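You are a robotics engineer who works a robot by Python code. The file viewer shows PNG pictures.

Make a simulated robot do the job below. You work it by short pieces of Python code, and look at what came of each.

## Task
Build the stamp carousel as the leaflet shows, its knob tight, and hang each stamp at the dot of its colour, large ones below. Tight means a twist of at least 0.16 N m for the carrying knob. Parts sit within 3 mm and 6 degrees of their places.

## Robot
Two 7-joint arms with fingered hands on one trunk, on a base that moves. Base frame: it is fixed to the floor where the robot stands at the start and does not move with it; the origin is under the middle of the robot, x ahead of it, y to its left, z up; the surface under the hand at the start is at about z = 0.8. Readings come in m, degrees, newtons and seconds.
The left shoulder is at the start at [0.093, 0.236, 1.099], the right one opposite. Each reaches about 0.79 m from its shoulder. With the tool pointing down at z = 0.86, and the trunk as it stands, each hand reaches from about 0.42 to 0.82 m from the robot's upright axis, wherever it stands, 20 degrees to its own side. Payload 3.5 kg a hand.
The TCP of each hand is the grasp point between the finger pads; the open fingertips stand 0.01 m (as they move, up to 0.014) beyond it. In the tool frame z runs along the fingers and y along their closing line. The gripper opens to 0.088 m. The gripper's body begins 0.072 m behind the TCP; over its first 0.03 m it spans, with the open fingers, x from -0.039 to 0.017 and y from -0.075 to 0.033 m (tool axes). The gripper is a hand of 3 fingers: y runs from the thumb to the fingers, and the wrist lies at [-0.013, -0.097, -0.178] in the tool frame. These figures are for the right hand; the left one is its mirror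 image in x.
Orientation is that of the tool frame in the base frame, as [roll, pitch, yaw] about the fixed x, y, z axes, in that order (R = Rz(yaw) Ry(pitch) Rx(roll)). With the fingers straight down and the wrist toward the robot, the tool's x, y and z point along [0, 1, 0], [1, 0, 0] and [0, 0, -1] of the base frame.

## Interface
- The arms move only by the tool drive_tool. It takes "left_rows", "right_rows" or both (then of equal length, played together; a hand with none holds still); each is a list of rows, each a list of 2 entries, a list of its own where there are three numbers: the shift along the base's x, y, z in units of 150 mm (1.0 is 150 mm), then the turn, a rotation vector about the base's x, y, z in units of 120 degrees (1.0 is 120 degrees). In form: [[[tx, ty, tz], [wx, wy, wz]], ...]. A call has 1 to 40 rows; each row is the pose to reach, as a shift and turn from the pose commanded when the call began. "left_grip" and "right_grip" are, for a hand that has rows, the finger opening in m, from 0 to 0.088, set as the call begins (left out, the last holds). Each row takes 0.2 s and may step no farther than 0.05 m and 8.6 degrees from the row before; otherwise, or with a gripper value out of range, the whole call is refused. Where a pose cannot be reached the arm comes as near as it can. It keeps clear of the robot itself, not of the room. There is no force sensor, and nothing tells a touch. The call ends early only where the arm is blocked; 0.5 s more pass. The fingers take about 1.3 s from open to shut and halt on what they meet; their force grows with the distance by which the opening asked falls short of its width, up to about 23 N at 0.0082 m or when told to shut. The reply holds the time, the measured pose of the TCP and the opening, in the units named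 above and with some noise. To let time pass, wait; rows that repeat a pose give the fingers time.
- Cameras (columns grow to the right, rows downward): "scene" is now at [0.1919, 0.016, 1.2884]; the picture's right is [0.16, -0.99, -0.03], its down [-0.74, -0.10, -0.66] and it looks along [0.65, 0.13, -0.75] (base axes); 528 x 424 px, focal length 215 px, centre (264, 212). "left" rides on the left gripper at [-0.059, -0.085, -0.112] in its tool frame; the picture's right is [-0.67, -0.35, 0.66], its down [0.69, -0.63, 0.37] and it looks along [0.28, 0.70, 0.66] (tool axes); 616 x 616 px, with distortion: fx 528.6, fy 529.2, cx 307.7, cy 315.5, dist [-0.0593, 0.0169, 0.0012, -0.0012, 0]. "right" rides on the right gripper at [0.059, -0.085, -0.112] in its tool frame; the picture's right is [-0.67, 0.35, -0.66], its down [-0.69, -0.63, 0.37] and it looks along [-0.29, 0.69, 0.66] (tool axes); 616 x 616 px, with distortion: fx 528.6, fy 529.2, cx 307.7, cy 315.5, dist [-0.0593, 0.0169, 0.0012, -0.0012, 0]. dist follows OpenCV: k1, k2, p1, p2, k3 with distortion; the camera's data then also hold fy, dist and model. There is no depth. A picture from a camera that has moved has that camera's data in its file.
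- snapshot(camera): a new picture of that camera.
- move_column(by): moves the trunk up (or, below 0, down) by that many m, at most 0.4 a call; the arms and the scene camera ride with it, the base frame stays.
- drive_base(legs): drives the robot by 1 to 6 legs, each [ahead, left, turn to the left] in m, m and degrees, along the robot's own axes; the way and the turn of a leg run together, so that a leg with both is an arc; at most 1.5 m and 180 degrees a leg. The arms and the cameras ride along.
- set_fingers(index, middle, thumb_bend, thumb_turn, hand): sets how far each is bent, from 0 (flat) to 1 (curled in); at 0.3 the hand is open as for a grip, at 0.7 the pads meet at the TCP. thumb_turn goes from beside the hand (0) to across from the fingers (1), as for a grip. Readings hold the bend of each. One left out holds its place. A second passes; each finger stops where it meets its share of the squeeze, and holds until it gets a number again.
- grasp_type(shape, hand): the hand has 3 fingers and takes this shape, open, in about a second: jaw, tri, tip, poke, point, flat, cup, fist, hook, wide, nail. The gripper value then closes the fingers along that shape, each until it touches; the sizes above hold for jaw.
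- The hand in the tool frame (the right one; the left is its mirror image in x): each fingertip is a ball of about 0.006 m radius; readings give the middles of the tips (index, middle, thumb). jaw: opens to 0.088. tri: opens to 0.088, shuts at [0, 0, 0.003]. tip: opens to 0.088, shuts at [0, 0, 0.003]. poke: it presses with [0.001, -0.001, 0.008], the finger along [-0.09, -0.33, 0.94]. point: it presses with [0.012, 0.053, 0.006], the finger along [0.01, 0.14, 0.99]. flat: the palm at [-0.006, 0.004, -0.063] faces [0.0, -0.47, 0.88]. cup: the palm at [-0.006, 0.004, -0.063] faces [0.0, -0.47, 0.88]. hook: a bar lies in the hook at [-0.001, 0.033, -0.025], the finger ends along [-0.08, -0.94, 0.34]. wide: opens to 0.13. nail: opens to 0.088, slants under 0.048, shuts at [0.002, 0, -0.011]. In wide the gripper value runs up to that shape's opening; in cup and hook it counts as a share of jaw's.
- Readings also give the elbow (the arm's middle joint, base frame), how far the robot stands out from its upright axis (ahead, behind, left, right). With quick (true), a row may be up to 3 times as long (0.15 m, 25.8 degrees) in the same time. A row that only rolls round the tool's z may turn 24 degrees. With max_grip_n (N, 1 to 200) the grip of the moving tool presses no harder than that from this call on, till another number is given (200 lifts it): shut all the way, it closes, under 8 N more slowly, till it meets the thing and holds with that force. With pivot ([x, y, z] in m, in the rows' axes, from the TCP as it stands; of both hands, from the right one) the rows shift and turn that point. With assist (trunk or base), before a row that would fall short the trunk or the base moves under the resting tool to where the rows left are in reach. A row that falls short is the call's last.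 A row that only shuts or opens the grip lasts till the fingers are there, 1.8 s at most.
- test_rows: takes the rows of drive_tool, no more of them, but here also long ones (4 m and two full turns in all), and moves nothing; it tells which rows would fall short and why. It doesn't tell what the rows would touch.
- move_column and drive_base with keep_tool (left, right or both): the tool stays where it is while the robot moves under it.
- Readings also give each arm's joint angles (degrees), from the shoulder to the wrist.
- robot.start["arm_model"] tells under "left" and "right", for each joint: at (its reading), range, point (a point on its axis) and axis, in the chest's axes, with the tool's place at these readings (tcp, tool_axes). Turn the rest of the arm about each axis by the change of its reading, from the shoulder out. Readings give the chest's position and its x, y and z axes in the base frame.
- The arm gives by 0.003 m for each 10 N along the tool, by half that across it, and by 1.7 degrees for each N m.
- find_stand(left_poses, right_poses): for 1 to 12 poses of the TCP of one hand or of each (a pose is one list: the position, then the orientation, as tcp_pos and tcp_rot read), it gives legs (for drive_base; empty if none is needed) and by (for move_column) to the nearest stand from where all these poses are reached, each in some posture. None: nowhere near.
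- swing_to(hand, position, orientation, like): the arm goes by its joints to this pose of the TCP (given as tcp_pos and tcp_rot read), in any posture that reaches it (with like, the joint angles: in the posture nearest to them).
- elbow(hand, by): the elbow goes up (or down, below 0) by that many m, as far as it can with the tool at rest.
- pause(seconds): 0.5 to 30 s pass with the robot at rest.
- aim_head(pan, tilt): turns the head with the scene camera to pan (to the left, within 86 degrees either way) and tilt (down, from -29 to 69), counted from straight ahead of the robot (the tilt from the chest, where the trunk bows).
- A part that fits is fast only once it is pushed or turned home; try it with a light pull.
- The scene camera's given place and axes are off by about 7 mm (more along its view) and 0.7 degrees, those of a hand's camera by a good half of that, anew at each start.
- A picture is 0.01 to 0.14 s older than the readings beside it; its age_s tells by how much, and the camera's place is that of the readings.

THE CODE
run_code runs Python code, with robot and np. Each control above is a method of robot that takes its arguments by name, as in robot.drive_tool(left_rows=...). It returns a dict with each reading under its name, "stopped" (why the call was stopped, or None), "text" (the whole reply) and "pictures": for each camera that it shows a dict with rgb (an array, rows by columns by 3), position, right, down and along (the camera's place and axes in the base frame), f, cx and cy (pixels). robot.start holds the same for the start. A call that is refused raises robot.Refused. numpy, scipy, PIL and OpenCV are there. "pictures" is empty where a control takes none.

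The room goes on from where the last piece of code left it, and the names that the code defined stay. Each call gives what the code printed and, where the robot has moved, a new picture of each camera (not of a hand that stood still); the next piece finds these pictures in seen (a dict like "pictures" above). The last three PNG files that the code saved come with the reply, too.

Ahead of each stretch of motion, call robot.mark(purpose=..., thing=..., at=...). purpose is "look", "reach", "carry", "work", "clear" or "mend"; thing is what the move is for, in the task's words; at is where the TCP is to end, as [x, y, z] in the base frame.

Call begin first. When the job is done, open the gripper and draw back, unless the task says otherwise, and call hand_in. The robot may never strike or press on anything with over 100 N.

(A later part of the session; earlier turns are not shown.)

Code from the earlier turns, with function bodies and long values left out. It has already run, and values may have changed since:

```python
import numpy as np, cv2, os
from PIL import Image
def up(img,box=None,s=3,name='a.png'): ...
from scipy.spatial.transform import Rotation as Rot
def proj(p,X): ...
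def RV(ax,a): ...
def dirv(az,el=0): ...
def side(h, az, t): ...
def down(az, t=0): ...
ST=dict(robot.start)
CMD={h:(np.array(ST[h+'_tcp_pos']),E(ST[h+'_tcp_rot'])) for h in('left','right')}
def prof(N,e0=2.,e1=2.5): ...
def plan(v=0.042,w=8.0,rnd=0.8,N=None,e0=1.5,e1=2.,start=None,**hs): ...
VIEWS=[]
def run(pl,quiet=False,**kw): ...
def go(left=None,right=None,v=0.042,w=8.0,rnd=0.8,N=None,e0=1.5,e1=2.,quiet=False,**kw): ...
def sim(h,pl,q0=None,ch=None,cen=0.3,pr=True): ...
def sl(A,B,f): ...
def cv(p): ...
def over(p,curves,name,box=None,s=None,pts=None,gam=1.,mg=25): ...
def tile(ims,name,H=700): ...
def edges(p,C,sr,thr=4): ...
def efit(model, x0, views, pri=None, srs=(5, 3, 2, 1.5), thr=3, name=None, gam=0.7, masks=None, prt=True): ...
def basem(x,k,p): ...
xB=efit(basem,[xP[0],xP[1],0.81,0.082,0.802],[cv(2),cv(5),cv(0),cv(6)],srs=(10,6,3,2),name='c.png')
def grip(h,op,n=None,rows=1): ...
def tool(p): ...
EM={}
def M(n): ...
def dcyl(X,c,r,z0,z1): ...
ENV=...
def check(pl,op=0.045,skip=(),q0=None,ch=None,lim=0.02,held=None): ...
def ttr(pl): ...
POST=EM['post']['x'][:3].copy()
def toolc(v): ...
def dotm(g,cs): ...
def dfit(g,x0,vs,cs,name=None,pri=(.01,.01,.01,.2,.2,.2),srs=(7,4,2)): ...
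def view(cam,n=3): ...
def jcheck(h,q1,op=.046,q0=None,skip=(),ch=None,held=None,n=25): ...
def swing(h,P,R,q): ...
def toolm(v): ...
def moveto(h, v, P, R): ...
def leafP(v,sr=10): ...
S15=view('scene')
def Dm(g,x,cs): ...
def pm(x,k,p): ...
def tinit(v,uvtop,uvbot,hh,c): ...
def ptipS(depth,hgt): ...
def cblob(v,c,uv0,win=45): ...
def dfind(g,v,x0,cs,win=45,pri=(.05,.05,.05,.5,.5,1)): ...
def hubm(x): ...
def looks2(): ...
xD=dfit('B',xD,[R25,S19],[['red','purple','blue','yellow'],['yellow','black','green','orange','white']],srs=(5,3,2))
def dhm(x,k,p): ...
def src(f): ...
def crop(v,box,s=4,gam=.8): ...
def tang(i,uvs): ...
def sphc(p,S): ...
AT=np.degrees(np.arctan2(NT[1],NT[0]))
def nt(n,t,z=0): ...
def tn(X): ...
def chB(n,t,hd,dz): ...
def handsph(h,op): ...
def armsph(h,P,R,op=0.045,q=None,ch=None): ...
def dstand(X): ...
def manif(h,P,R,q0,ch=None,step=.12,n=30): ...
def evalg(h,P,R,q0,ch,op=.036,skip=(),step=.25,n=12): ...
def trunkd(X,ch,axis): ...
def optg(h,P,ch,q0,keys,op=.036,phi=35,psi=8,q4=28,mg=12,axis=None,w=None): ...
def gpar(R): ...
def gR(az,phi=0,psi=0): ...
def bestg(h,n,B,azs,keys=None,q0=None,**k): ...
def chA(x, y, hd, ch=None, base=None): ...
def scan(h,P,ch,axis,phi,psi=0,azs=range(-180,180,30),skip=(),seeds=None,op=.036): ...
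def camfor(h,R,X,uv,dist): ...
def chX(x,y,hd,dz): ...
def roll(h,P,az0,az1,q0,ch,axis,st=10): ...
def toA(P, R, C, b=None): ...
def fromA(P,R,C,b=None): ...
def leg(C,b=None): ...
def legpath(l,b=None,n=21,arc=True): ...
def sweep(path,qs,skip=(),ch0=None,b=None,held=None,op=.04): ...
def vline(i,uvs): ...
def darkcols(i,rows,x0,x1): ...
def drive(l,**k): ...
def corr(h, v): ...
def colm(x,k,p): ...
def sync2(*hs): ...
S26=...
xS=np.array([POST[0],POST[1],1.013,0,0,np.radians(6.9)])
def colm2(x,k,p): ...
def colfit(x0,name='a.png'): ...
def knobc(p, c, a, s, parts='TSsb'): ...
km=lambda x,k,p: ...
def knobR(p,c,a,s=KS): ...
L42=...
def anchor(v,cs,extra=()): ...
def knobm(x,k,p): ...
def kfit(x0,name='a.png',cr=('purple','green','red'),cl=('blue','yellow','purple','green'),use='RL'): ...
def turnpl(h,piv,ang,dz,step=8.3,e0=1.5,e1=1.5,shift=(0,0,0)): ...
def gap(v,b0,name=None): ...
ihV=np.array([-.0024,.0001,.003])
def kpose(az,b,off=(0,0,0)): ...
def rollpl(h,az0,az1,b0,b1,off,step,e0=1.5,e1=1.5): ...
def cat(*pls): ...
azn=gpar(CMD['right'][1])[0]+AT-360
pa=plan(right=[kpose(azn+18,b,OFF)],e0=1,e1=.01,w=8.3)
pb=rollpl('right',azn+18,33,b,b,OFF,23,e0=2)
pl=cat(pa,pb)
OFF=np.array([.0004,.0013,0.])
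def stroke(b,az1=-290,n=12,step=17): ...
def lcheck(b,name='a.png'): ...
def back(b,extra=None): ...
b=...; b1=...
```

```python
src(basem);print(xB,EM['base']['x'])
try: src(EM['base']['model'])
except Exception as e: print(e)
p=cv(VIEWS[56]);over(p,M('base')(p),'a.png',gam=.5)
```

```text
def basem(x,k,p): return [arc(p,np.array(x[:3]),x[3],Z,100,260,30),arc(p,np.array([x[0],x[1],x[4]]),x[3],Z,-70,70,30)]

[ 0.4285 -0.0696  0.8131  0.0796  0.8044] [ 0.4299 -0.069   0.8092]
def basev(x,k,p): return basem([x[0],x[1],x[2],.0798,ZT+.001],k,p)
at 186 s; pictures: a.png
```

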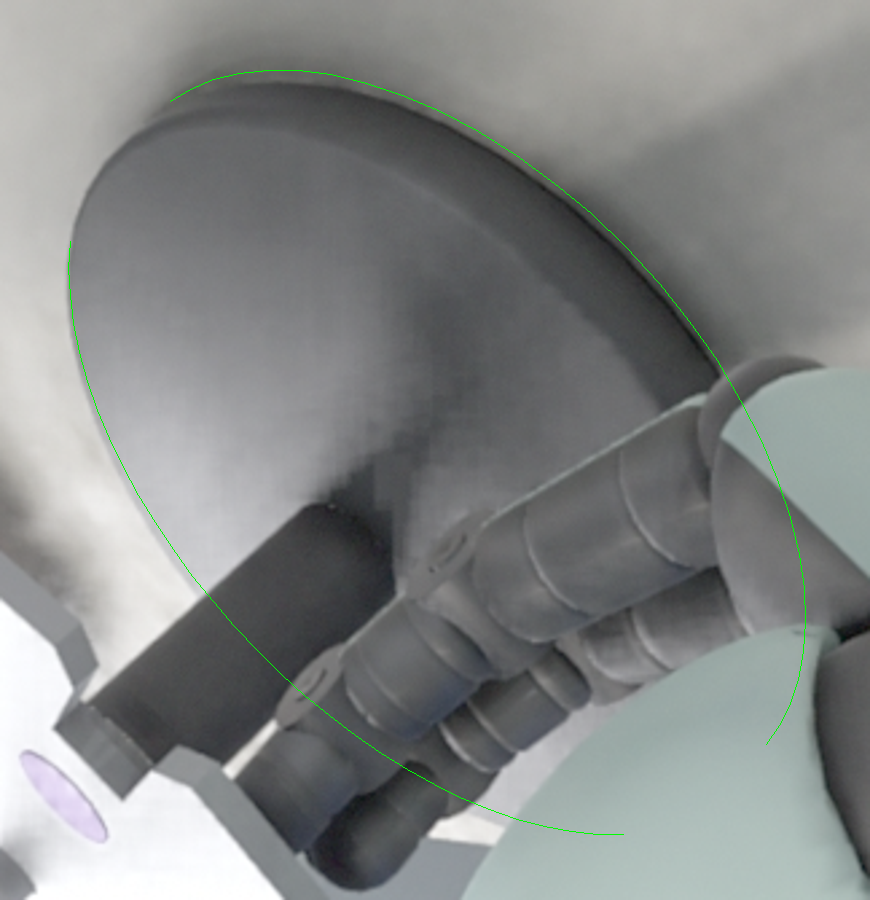

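```python
ENV['base']=lambda X:np.maximum(dcyl(X,POST,.08,.79,.8185),X[:,2]-(.8185-.1*np.hypot(X[:,0]-POST[0],X[:,1]-POST[1])))
ENV['knob']=lambda X:dcyl(X,POST,.017,1.033,1.066)
azh=-100;Rh=side('left',azh,40);Rh=RV(dirv(azh),5.5)*Rh
tips=np.array(ST['left_fingertips']);w=Rh.apply(tips);print(w.round(4))
if w[2,2]>w[1,2]+.003: Rh=RV(dirv(azh),-11)*Rh;w=Rh.apply(tips);print(w.round(4))
PH=np.array([*POST[:2],0])-dirv(azh)*.06;PH[2]=.812+.0062-w[:,2].min();print(PH,np.hypot(*((PH+w)[:,:2]-POST[:2]).T))
wl=[(PH-dirv(azh)*.075+[0,0,.11],sl(CMD['left'][1],Rh,.7)),(PH-dirv(azh)*.025+[0,0,.028],Rh),(PH+[0,0,.006],Rh,.5)]
pl=plan(left=wl,N=16);check(pl,op=.054,lim=.04);sim('left',pl,cen=0);ttr(pl)
```

```text
[[ 0.0308 -0.0117  0.0049]
 [ 0.0341 -0.0024 -0.0055]
 [-0.034   0.0043 -0.0041]]
[ 0.4402 -0.01    0.8237] [0.0628 0.0721 0.0676]
left 16 rows ikerr 0.0000 margin [103.  45.  99.  38.  55. 121. 115.] end [ 37.  22. -48.  92.  56. -37.  57.] {'table': (18, 15), 'base': (6, 15), 'discB': (11, 9)}
sim err max 0.0001 min margin [105.  46.  97.  38.  54. 124. 112.] end [ 39.  23. -50.  92.  55. -35.  59.]
16 rows: every row is in reach
at 186 s; pictures: scene
```

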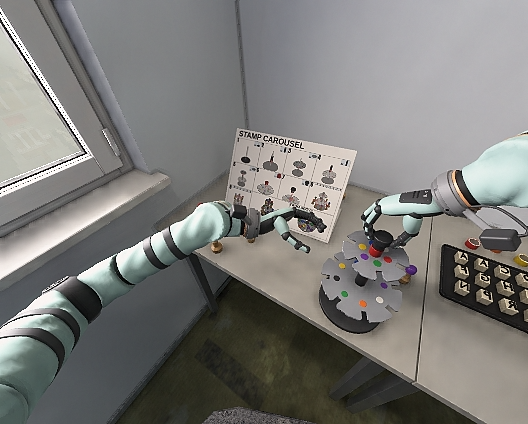

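```python
wl=[(PH-dirv(azh)*.085+[0,0,.10],sl(CMD['left'][1],Rh,.7)),(PH-dirv(azh)*.035+[0,0,.028],Rh),(PH+[0,0,.006],Rh,.5)]
check(plan(left=wl,N=16),op=.054,lim=.04)
robot.mark(purpose='reach',thing='base (to steady it)',at=[float(a) for a in PH])
back(b,wl)
L43=view('left');print(ST['left_fingertips'],ST['left_bend']);up((255*(L43['rgb']/255.)**.6).astype(np.uint8),(150,200,550,616),2.2)
```

```text
left 16 rows ikerr 0.0000 margin [102.  44. 100.  38.  55. 120. 116.] end [ 36.  21. -47.  92.  57. -38.  56.] {'table': (18, 15), 'base': (6, 15), 'discB': (11, 15)}
t 187.3 opening 0.0444 [[0.0049, 0.0287, 0.0037], [-0.0087, 0.0282, 0.003], [-0.0001, -0.0292, 0.0023]] None
16 rows
right [ 0.4296 -0.0655  1.0605] [179.9, 0.3, 123.1] open 0.0443 err mm [ 0.8  0.3 -0.2] deg [-0.2  -0.25  0.1 ] q [116.8, 77.7, -99.7, 131.8, -122.6, 60.1, -132.7] elb [0.2747, -0.3947, 1.3161]
left [ 0.4405 -0.01    0.8298] [171.5, 49.4, 73.2] open 0.054 err mm [0.3 0.  0.1] deg [ 0.28 -0.07 -0.3 ] q [37.7, 22.9, -49.5, 92.7, 55.2, -36.2, 58.6] elb [0.1582, 0.3551, 0.9303]
t 191.0 chest [-0.0176, 0.0116, 1.1672] [ 0.982  0.145 -0.121] base [-0.0245, 0.0086, 8.2]
  (moving: left 2 of 3 alike)
[[-0.0053, 0.0327, 0.0036], [0.009, 0.0333, 0.0029], [-0.0005, -0.0345, 0.0018]] [0.45, 0.45, 0.47, 1.0]
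at 191 s; pictures: scene, right, left, a.png
```

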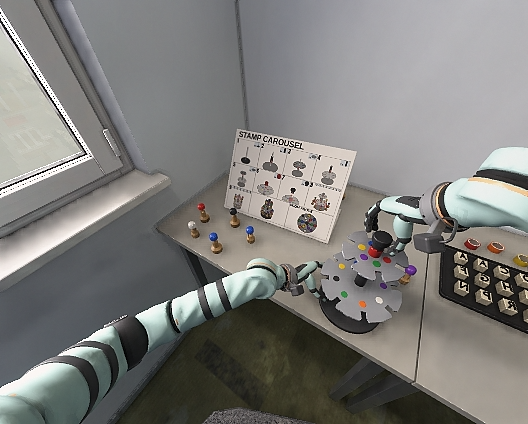

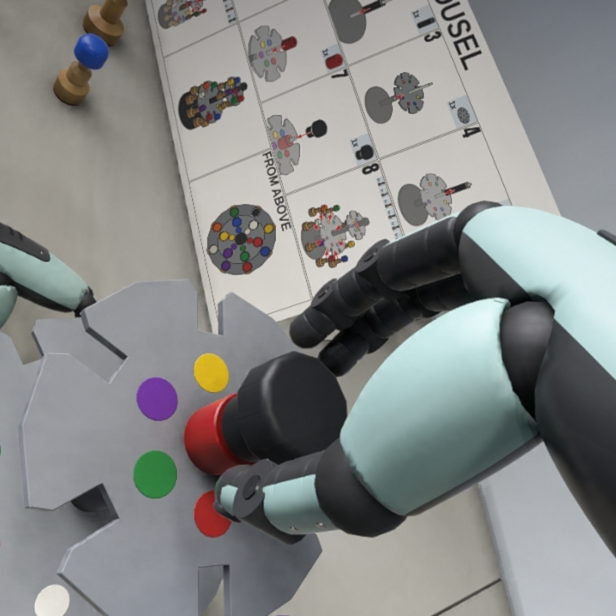

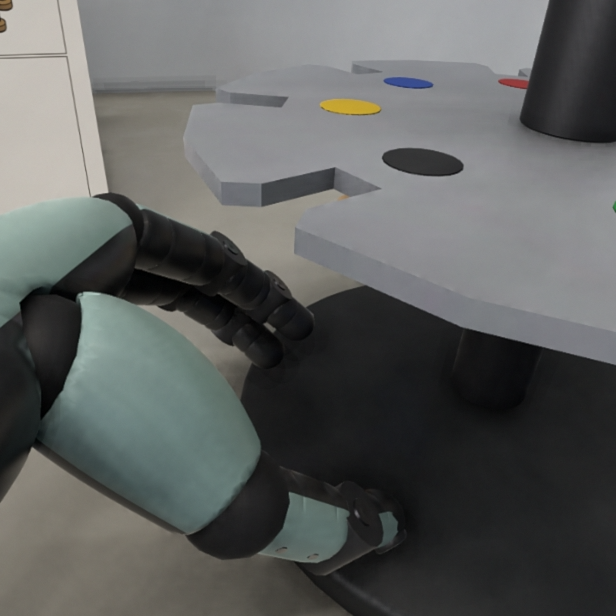

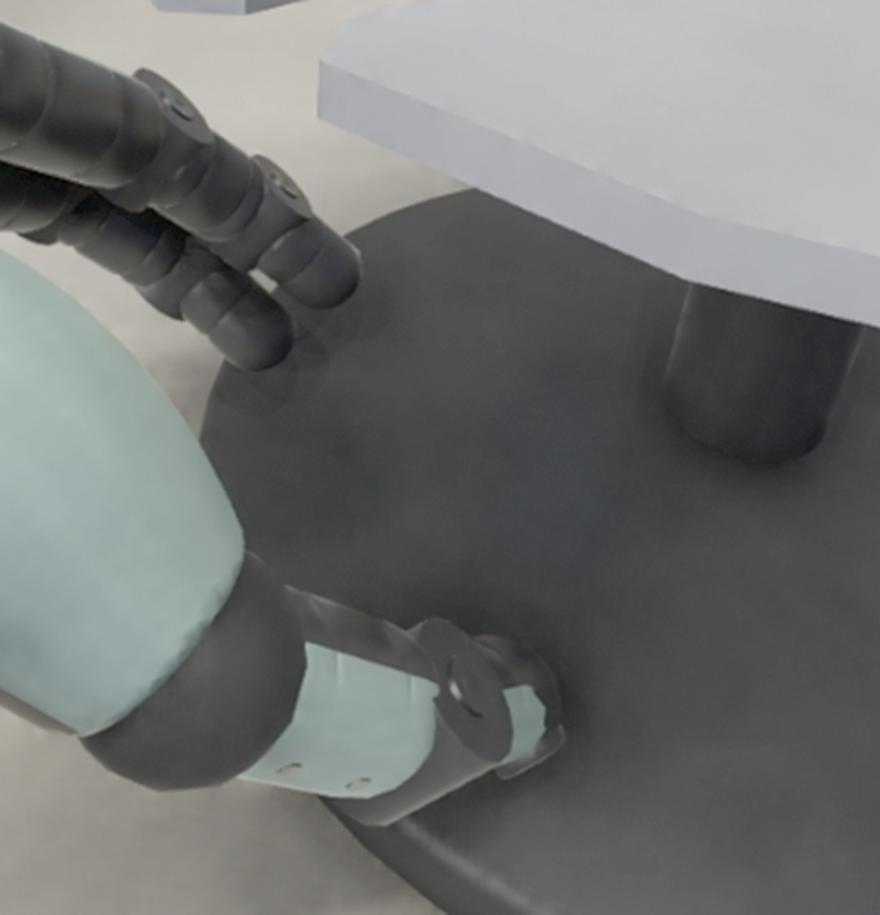

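```python
robot.mark(purpose='work',thing='base (steady it while the knob is tightened)',at=[float(a) for a in PH-[0,0,.005]])
go(left=[(PH-[0,0,.005],Rh)],v=.004)
L44=view('left');print(ST['left_fingertips'],ST['left_bend'],tool(L44)[0]-CMD['left'][0]);up((255*(L44['rgb']/255.)**.6).astype(np.uint8),(150,200,550,616),2.2)
```

```text
5 rows
left [ 0.4414 -0.0068  0.8255] [171.2, 49.6, 72.8] open 0.0564 err mm [1.2 3.2 6.8] deg [ 0.03 -0.2  -0.47] q [38.0, 23.2, -50.2, 91.5, 56.4, -34.4, 56.9] elb [0.1565, 0.3561, 0.9305]
t 192.5 chest [-0.0185, 0.0112, 1.1686] [ 0.982  0.145 -0.119] base [-0.0245, 0.0086, 8.2]
[[-0.0053, 0.0327, 0.0036], [0.0079, 0.0336, 0.0032], [-0.0015, -0.0344, 0.0032]] [0.45, 0.46, 0.44, 0.98] [0.0006 0.0022 0.008 ]
at 192 s; pictures: scene, left, a.png
```

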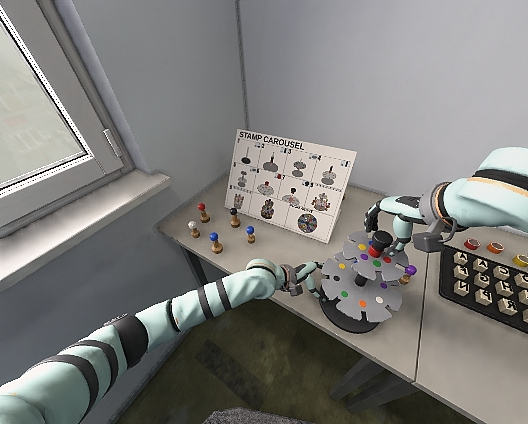

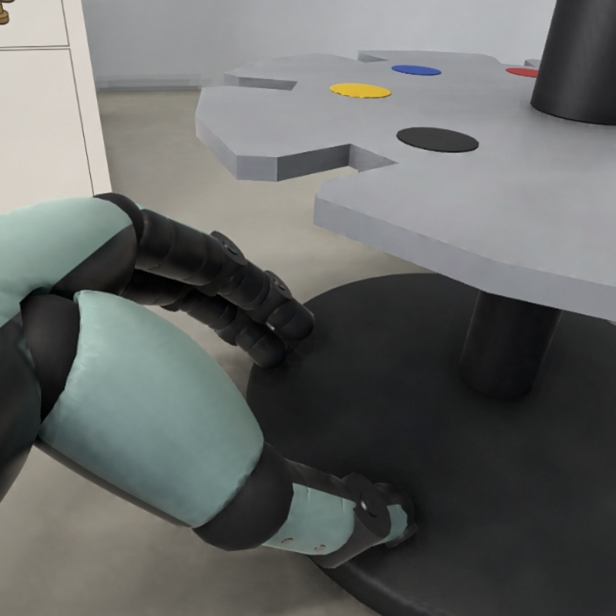

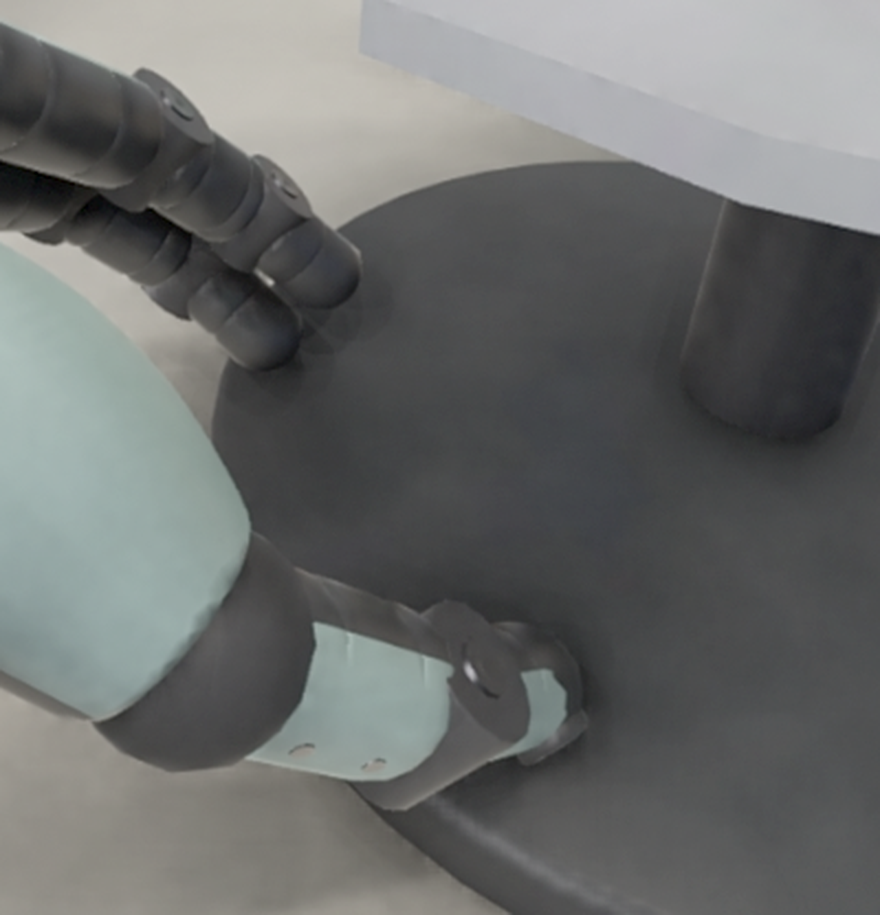

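```python
robot.mark(purpose='work',thing='knob',at=[float(a) for a in CMD['right'][0]])
grip('right',0.0,16)
Ra=view('right');azc=33
def kturn(d,step=14):
    global azc,b
    b1=b-.00125*d/360;run(rollpl('right',azc,azc-d,b,b1,OFF,step,e0=2,e1=2));azc-=d;b=b1
    v=view('right');print(ST['right_fingertips'],'left',ST['left_tcp_pos'],ST['left_fingertips']);return v
Rb=kturn(110)
tile([crop(v,(200,310,400,510),3.5,.5) for v in(Ra,Rb)],'a.png')
```

```text
t 194.0 opening 0.0261 [[0.0045, 0.0168, 0.0031], [-0.0086, 0.0205, 0.0036], [-0.0011, -0.0201, 0.0022]] None
10 rows
right [ 0.4334 -0.0665  1.0602] [179.6, -0.3, 12.7] open 0.0257 err mm [ 0.9  0.7 -0.1] deg [-0.32 -0.38 -0.3 ] q [123.5, 45.4, -103.8, 105.8, -121.0, 128.1, -64.6] elb [0.3334, -0.2367, 1.3399]
t 196.5 chest [-0.0163, 0.0123, 1.1681] [ 0.982  0.145 -0.121] base [-0.0245, 0.0086, 8.2]
  (moving: right 1 of 3 alike)
[[0.0052, 0.0178, 0.0029], [-0.0102, 0.0195, 0.0027], [0.0008, -0.0189, 0.0018]] left [0.4412, -0.0071, 0.8249] [[-0.0052, 0.0318, 0.0042], [0.0079, 0.0336, 0.0032], [-0.0033, -0.0347, 0.0028]]
at 196 s; pictures: scene, right, a.png
```

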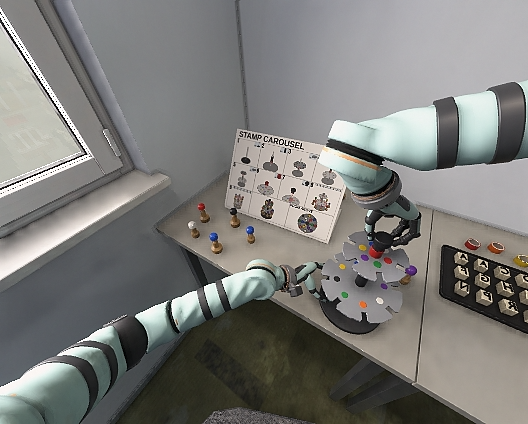

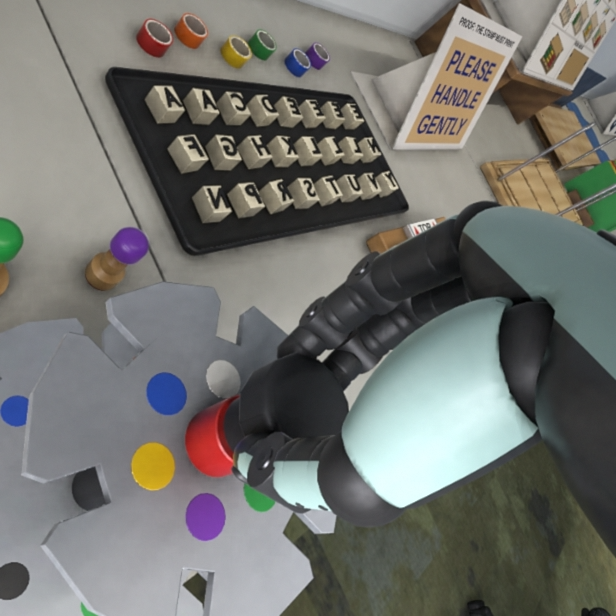

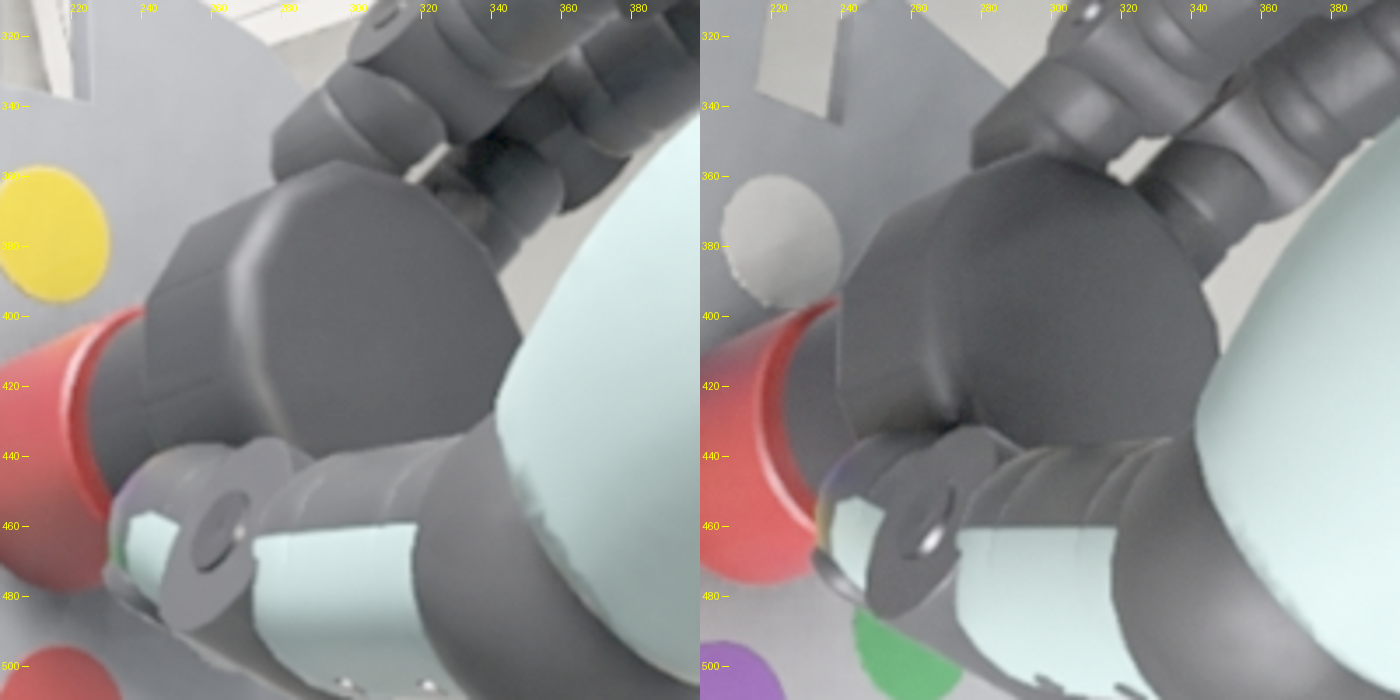

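```python
Rc_=kturn(107)
tile([crop(v,(200,310,400,510),3.5,.5) for v in(Ra,Rc_)],'a.png')
```

```text
10 rows
right [ 0.4276 -0.0737  1.0618] [179.7, -0.3, -93.9] open 0.0144 err mm [-2.5 -3.5  1.8] deg [-0.28  0.32  0.1 ] q [95.8, 51.6, -74.4, 83.4, -97.9, 135.8, 19.6] elb [0.3593, -0.3013, 1.2304]
t 199.0 chest [-0.0199, 0.0112, 1.1681] [ 0.982  0.145 -0.118] base [-0.0246, 0.0086, 8.2]
  (moving: right 2 of 3 alike)
[[0.0053, 0.0043, 0.0013], [-0.0094, 0.013, 0.0025], [0.006, -0.0027, -0.001]] left [0.441, -0.0067, 0.8254] [[-0.0052, 0.0318, 0.0042], [0.0096, 0.0343, 0.0017], [-0.0052, -0.0337, 0.0033]]
at 199 s; pictures: scene, right, a.png
```

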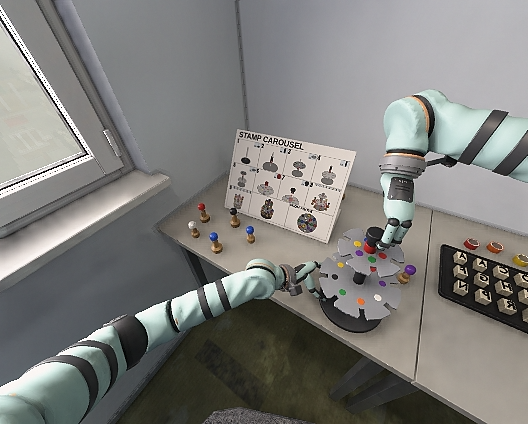

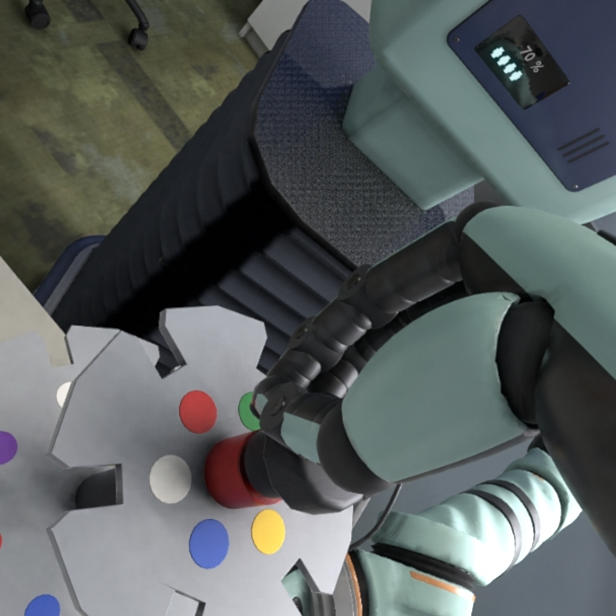

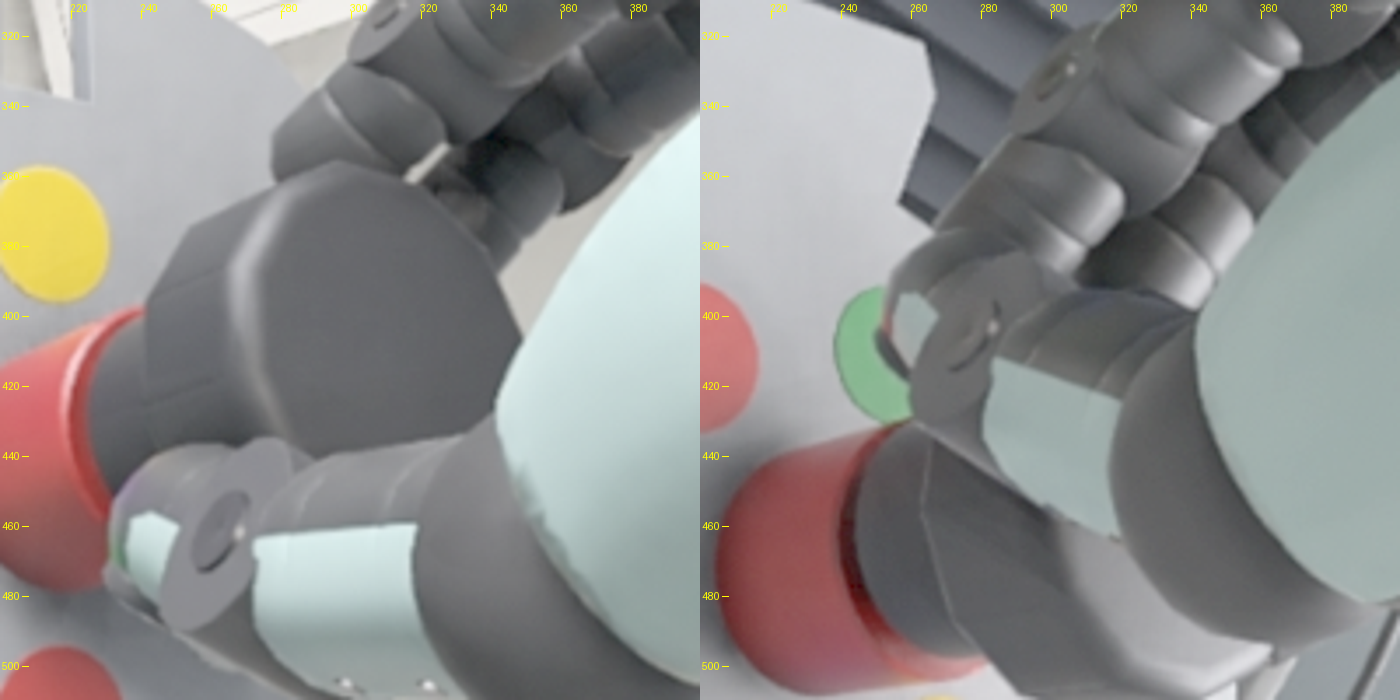

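```python
S27=view('scene');S27['e']=S15['e'];L45=view('left')
x0=xS.copy();x0[1]+=.01
x,cs_=dfind('S',Rc_,x0,['blue','yellow','red'],win=60,pri=(.02,.02,.005,.2,.2,.3));print(x,cs_)
xq=dfit('S',x,[Rc_],[['blue','yellow','red','white']],name='a.png',pri=(.01,.01,.004,.2,.2,.2))
xb_=dfit('B',xD,[L44],[['yellow','black','blue']],pri=(.004,.004,.002,.02,.02,.1))
tile([Image.fromarray((255*(v['rgb']/255.)**.6).astype(np.uint8)) for v in(L44,L45)]+[crop(S27,(290,190,440,350),4,.7)],'b.png')
```

```text
[ 0.4323 -0.0585  1.0158 -0.034   0.0221  0.1055] ['blue', 'yellow', 'red']
fit [ 0.4323 -0.0586  1.0163 -0.043   0.019   0.1116] sd [0.14 0.15 0.29 4.95 6.32 2.6 ] n 80 med 0.25 inl 0.94
  disc [ 0.4323 -0.0586  1.0162] tilt [-2.46  1.09] yaw 6.4
fit [ 0.4299 -0.07    0.9027  0.0011 -0.003   0.9   ] sd [0.66 0.57 0.29 2.66 3.11 1.69] n 57 med 0.36 inl 0.79
  disc [ 0.43   -0.07    0.9027] tilt [ 0.07 -0.17] yaw 51.6
at 199 s; pictures: a.png, b.png
```

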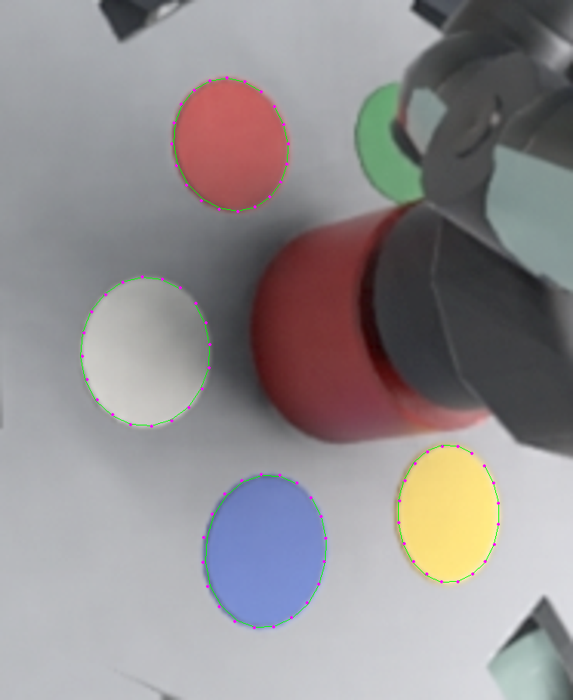

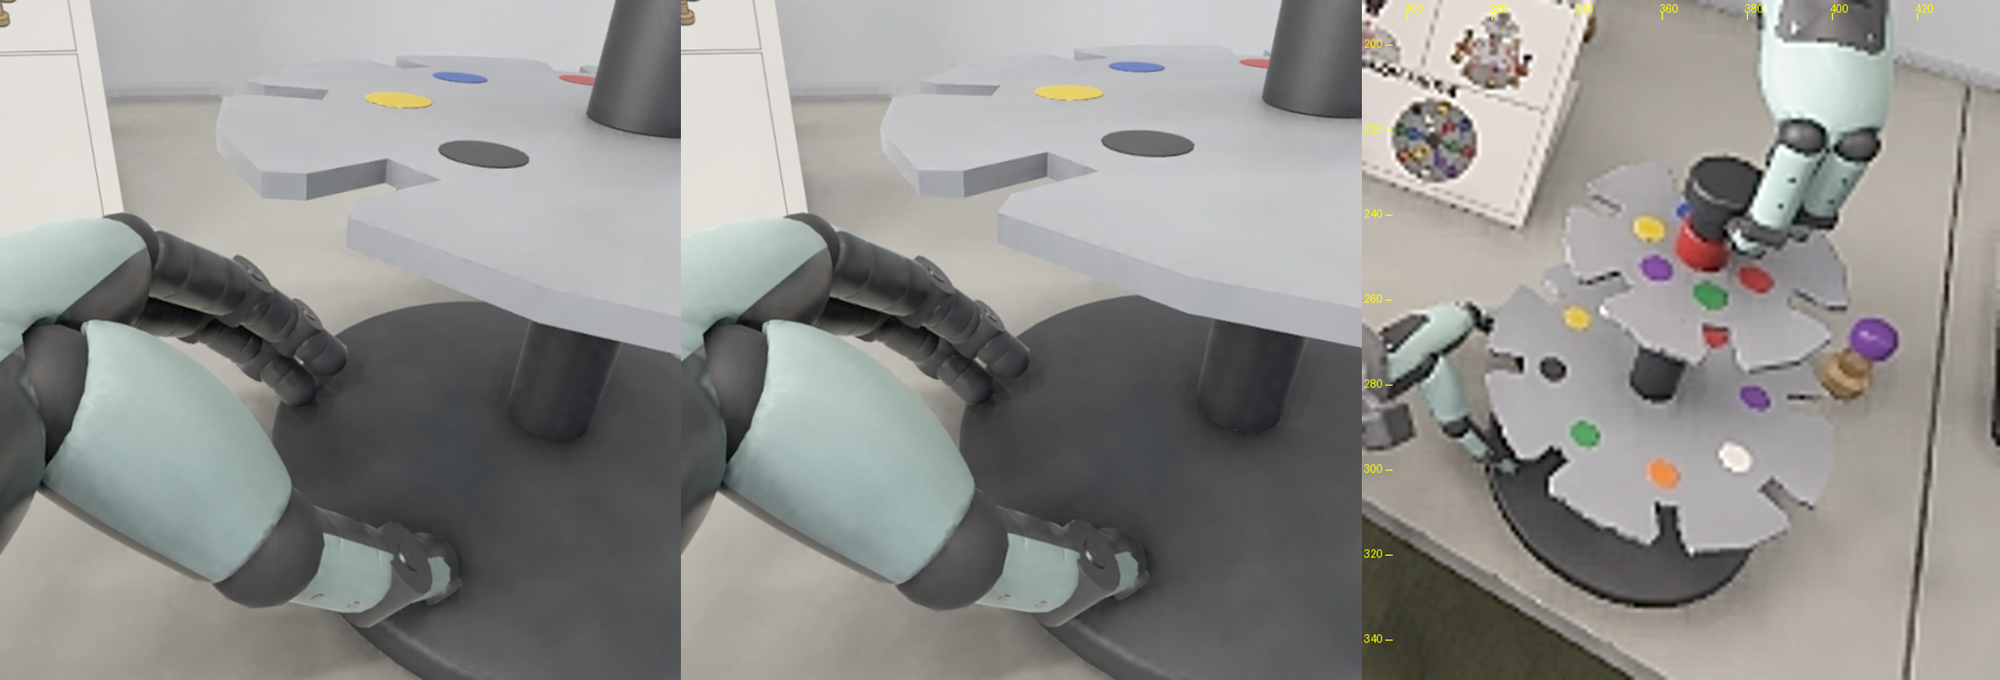

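```python
p0,R0=CMD['right'];tg=p0+[-.002,-.017,0]
robot.mark(purpose='mend',thing='knob',at=[float(a) for a in tg])
go(right=[(tg,R0)],v=.003)
print(ST['right_fingertips'])
v=view('right');x,cs_=dfind('S',v,xS,['blue','yellow','red'],win=60,pri=(.02,.02,.005,.2,.2,.3))
xq=dfit('S',x,[v],[['blue','yellow','red','white']],name='a.png',pri=(.01,.01,.004,.2,.2,.2))
```

```text
8 rows
right [ 0.4241 -0.0885  1.0602] [179.6, -0.5, -94.0] open 0.0074 err mm [-4.  -1.3  0.2] deg [-0.47  0.43 -0.  ] q [95.1, 54.4, -74.5, 85.9, -97.8, 135.7, 19.0] elb [0.3575, -0.3139, 1.2281]
t 200.8 chest [-0.0205, 0.0115, 1.1682] [ 0.982  0.145 -0.118] base [-0.0245, 0.0086, 8.2]
[[0.0051, 0.0055, 0.0024], [-0.0083, 0.011, 0.0037], [0.0042, -0.0006, -0.0005]]
  (moving: right 2 of 3 alike)
fit [ 0.4319 -0.0708  1.0134  0.0031 -0.0007  0.1513] sd [0.14 0.17 0.3  5.33 7.11 2.66] n 80 med 0.29 inl 0.95
  disc [ 0.4319 -0.0708  1.0134] tilt [ 0.18 -0.04] yaw 8.7
at 201 s; pictures: scene, right, a.png
```

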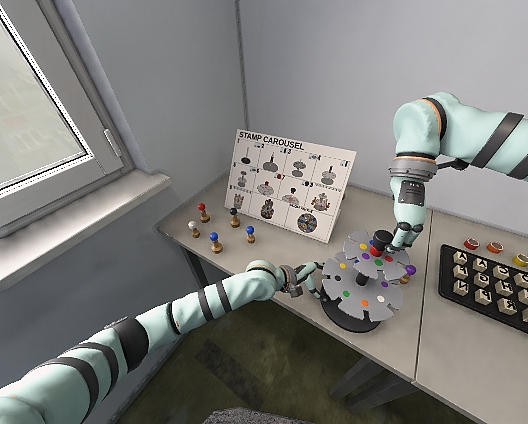

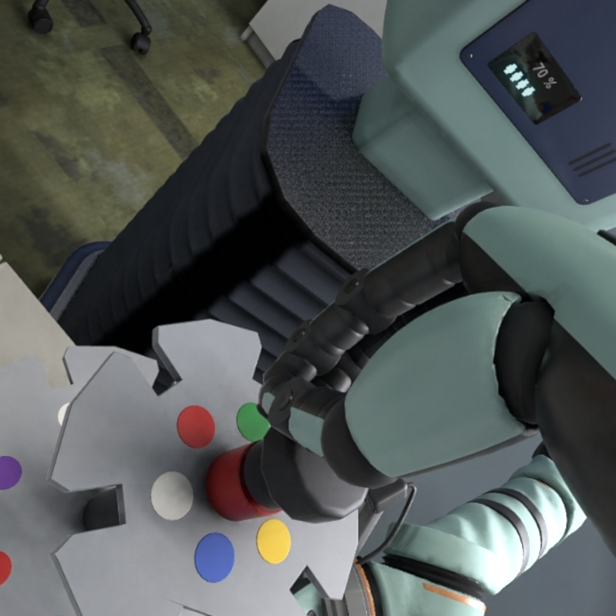

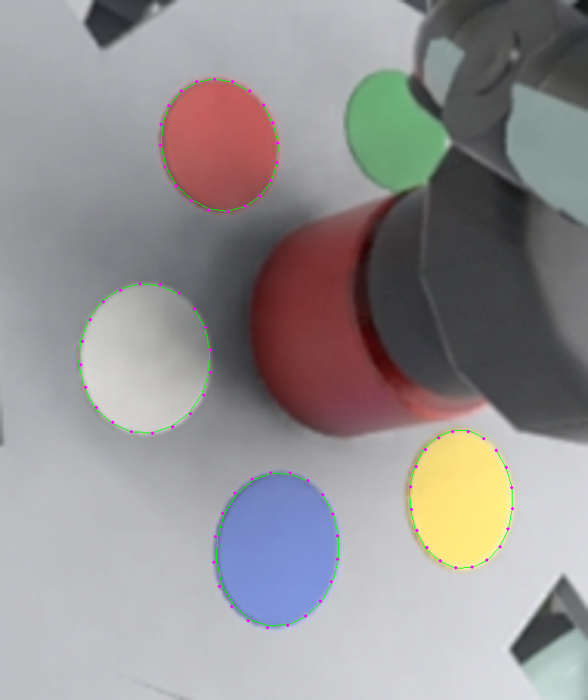

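```python
p0,R0=CMD['right']
go(right=[(p0+[0,-.007,0],R0)],N=2)
grip('right',.047)
v=view('right');x,cs_=dfind('S',v,xS,['blue','yellow','red'],win=60,pri=(.02,.02,.005,.2,.2,.3))
xq=dfit('S',x,[v],[['blue','yellow','red','white','green']],name='a.png',pri=(.01,.01,.004,.01,.01,.2))
L46=view('left');xb2=dfit('B',xD,[L46],[['yellow','black','blue']],pri=(.004,.004,.002,.02,.02,.1));print((xb2-xb_)[:3]*1e3)
S28=view('scene');S28['e']=S15['e'];S26['e']=S15['e']
for s_ in(S26,S28): dfit('B',xD,[s_],[['yellow','black','green','orange','white']],pri=(.004,.004,.0003,.003,.003,.1))
print(corr('right',v),ST['right_fingertips'])
```

```text
2 rows
right [ 0.4243 -0.0944  1.0603] [179.6, -0.5, -94.1] open 0.0064 err mm [-3.8 -0.2  0.3] deg [-0.47  0.43 -0.1 ] q [94.9, 55.5, -74.6, 86.7, -97.8, 135.7, 18.8] elb [0.3537, -0.3202, 1.2273]
t 201.6 chest [-0.0191, 0.0115, 1.1678] [ 0.982  0.145 -0.119] base [-0.0245, 0.0086, 8.2]
t 202.8 opening 0.0459 [[0.005, 0.029, 0.0026], [-0.0094, 0.0297, 0.0041], [-0.0011, -0.0297, 0.0035]] None
fit [ 0.4324 -0.0701  1.0133 -0.0004 -0.0055  0.1566] sd [0.14 0.15 0.27 5.54 4.51 2.43] n 92 med 0.26 inl 0.89
  disc [ 0.4323 -0.0701  1.0133] tilt [-0.02 -0.31] yaw 9.0
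fit [ 0.4298 -0.0693  0.9014 -0.0132  0.0126  0.883 ] sd [ 1.45  1.23  0.42  6.28  5.3  12.44] n 17 med 0.39 inl 0.65
  disc [ 0.4298 -0.0693  0.9014] tilt [-0.76  0.72] yaw 50.6
[-0.1143  0.7416 -1.3619]
fit [ 0.4299 -0.0696  0.9011  0.0061  0.0042  0.9038] sd [0.28 0.25 0.3  3.6  2.95 4.98] n 100 med 0.16 inl 1.00
  disc [ 0.4299 -0.0696  0.9011] tilt [0.35 0.24] yaw 51.8
fit [ 0.4323 -0.073   0.9011  0.0062  0.0048  0.9358] sd [0.29 0.26 0.3  3.74 3.   5.17] n 100 med 0.20 inl 1.00
  disc [ 0.4322 -0.073   0.9011] tilt [0.35 0.28] yaw 53.6
[ 0.0015 -0.0005 -0.0003] [[0.005, 0.029, 0.0026], [-0.0094, 0.0297, 0.0041], [-0.0011, -0.0297, 0.0035]]
at 203 s; pictures: scene, right, a.png
```

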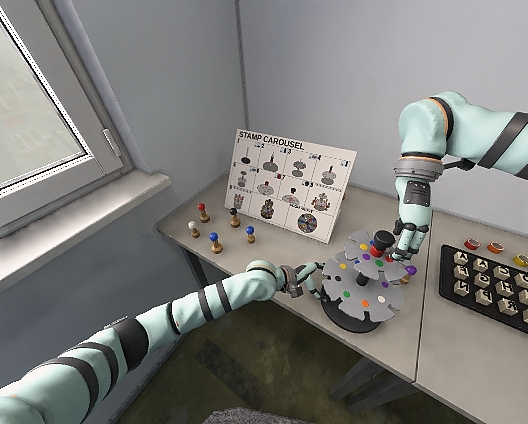

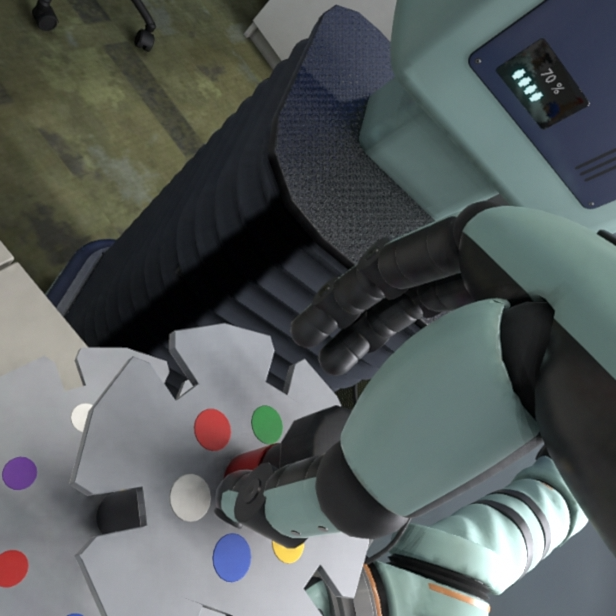

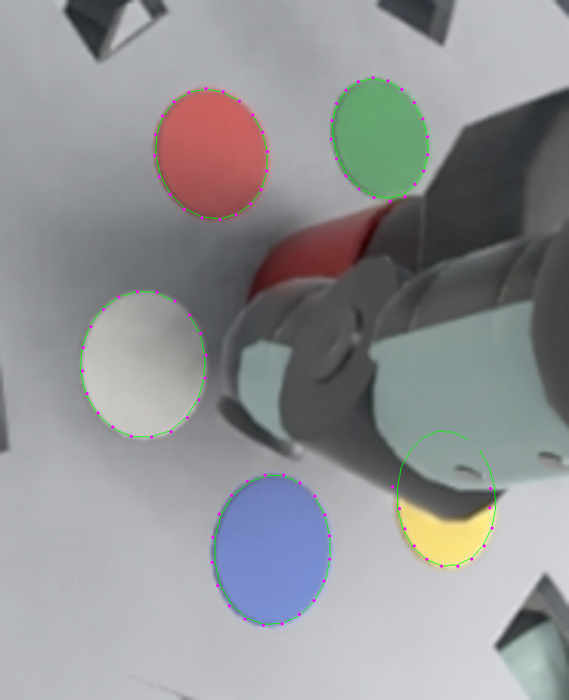

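```python
POST0=POST.copy();POST=np.array([.4323,-.0710,POST0[2]]);xS[:2]=POST[:2];xS[5]=xq[5];xD[:2]=POST[:2];xD[5]=np.radians(53.4)
b=-.0114;OFF=np.array([xq[0],xq[1],0])-[POST[0],POST[1],0]+corr('right',v)*[1,1,0];print(OFF)
robot.mark(purpose='work',thing='knob',at=[float(a) for a in kpose(azc,b,OFF)[0]])
go(right=[kpose(azc,b,OFF)],v=.012)
def relk(v,cs=('blue','yellow','red','white'),name=None):
    x,_=dfind('S',v,xS,['blue','yellow','red'],win=40,pri=(.01,.01,.003,.02,.02,.3))
    x=efit(dotm('S',list(cs)),x,[cv(v)],pri=(.01,.01,.004,.004,.004,.2),srs=(6,3,2),name=name,prt=False);t,R=toolc(v)
    k=R.inv().apply(np.array([x[0],x[1],x[2]+1.0456+b+.023-1.013])-t);az=np.degrees(np.arctan2(*R.apply([0,1,0])[1::-1]))
    print('knob in tool',(k*1e3).round(1),'disc',x[:3].round(4),'hand az - disc yaw %.2f'%((az-np.degrees(x[5]))%360-360),'az %.2f'%(az%360-360));return k,x
Ra=view('right');k,xx=relk(Ra,name='a.png')
```

```text
[0.0016 0.0005 0.    ]
4 rows
right [ 0.433  -0.0734  1.0602] [-179.9, -0.1, -94.1] open 0.0462 err mm [-0.8 -0.5 -0. ] deg [-0.11 -0.09 -0.1 ] q [96.2, 51.6, -75.1, 82.6, -98.0, 135.6, 18.5] elb [0.3601, -0.3, 1.2278]
t 204.1 chest [-0.0179, 0.0121, 1.1684] [ 0.982  0.145 -0.12 ] base [-0.0245, 0.0086, 8.2]
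knob in tool [-2.1  1.8  4. ] disc [ 0.4322 -0.0706  1.0116] hand az - disc yaw -193.41 az -183.96
at 204 s; pictures: scene, right, a.png
```

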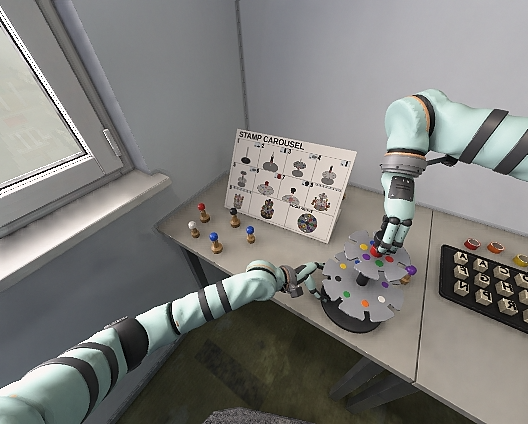

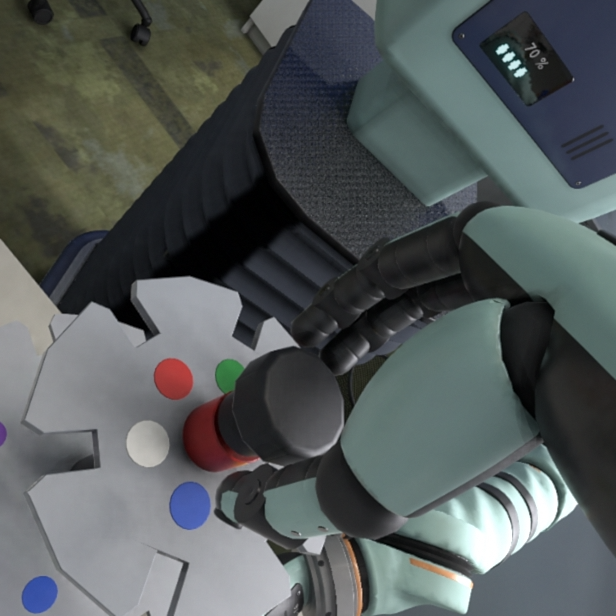

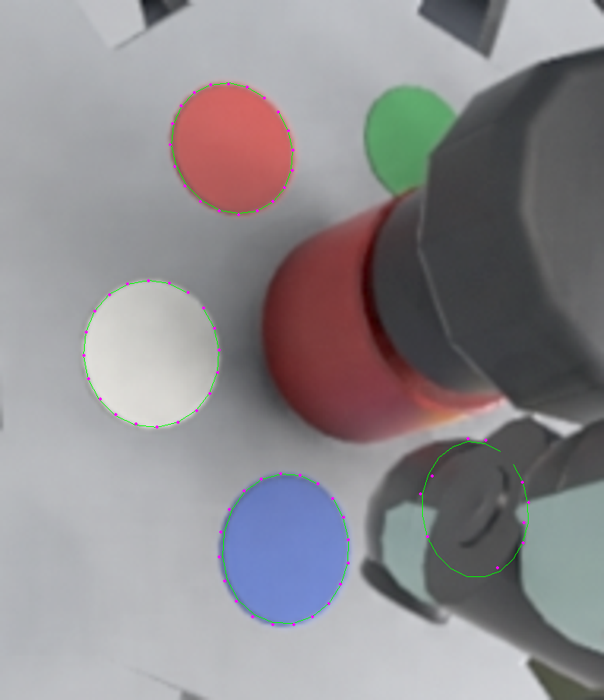

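```python
from scipy.spatial import ConvexHull
def knobhull(p,c,yaw,sel=None,ref=None):
    an=yaw+np.arange(12)*np.pi/6;V=np.concatenate([np.c_[c[0]+r*np.cos(an),c[1]+r*np.sin(an),np.full(12,c[2]+z)] for r,z in((.0158,0),(.017,-.0015),(.017,-.013))])
    if sel is None:
        uv=proj(p,V);h=ConvexHull(uv).vertices;sel=[(h[i],h[(i+1)%len(h)]) for i in range(len(h))]
        sel=[(i,j) for i,j in sel if np.linalg.norm(uv[i]-uv[j])>9 and ref((uv[i]+uv[j])/2)];return sel
    return [V[i]+np.outer(np.linspace(.18,.82,8),V[j]-V[i]) for i,j in sel]
def kyaw(v,xx,y0=None,name=None,ref=lambda u:u[1]<425 and u[0]<290):
    p=cv(v);c=np.array([xx[0],xx[1],xx[2]+1.0456+b+.030-1.013]);best=None
    for y in (np.arange(0,30,5) if y0 is None else [y0]):
        sel=knobhull(p,c,np.radians(y),ref=ref);m=lambda x,k,p:knobhull(p,x[:3],x[3],sel)
        x=efit(m,[*c,np.radians(y)],[p],pri=[.0007,.0007,.0007,.1],srs=(5,3,2),prt=False)
        e=[edges(p,C,2,3) for C in m(x,0,p)];q,nn,ok=[np.concatenate(a) for a in zip(*e)];r=np.abs(((proj(p,np.concatenate(m(x,0,p)))-q)*nn).sum(1));sc=np.mean(np.where(ok,np.minimum(r,1),1))
        if best is None or sc<best[0]: best=(sc,x,sel)
    sc,x,sel=best;print('knob yaw %.1f'%(np.degrees(x[3])%30),'score %.2f'%sc,((x[:3]-c)*1e3).round(1))
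    if name: over(p,knobhull(p,x[:3],x[3],sel),name,gam=.5,mg=40)
    return np.degrees(x[3])
y0=kyaw(Ra,xx,ref=lambda u:u[1]<455 and u[0]<335,name='a.png');y0=kyaw(Ra,xx,y0)
grip('right',0.0,16)
R1_=view('right');k,x1=relk(R1_,('blue','red','white'));y1=kyaw(R1_,x1,y0)
R2_=kturn(10,step=4);k,x2=relk(R2_,('blue','red','white'));y2=kyaw(R2_,x2,None,name='b.png')
```

```text
knob yaw 4.8 score 0.44 [-0.8  0.1 -0.8]
knob yaw 4.7 score 0.34 [ 0.2 -0.4 -0. ]
t 205.4 opening 0.0263 [[0.0046, 0.0193, 0.003], [-0.0096, 0.0193, 0.0025], [-0.0004, -0.0198, 0.0036]] None
  (moving: right 2 of 3 alike)
knob in tool [-2.2  1.2  3.6] disc [ 0.4323 -0.0707  1.0119] hand az - disc yaw -193.23 az -183.97
knob yaw 6.2 score 0.37 [-0.4 -0.2 -0.2]
4 rows
right [ 0.4318 -0.0736  1.0603] [-180.0, -0.2, -103.8] open 0.0237 err mm [-1.6 -0.7  0.1] deg [-0.19  0.05  0.2 ] q [92.1, 53.4, -69.5, 84.4, -95.4, 130.6, 31.7] elb [0.3562, -0.3143, 1.2171]
t 206.6 chest [-0.0189, 0.0116, 1.1674] [ 0.982  0.145 -0.12 ] base [-0.0245, 0.0086, 8.2]
[[0.0063, 0.0182, 0.0032], [-0.0086, 0.0188, 0.0038], [-0.0034, -0.0199, 0.0023]] left [0.4399, -0.0086, 0.8237] [[-0.0052, 0.0318, 0.0042], [0.0091, 0.0351, 0.0019], [-0.0046, -0.034, 0.0024]]
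knob in tool [-3.3  0.7  3.7] disc [ 0.432  -0.0701  1.0134] hand az - disc yaw -202.95 az -193.88
knob yaw 1.7 score 0.31 [ 0.2 -0.3 -0.2]
at 207 s; pictures: scene, right, a.png, b.png
```

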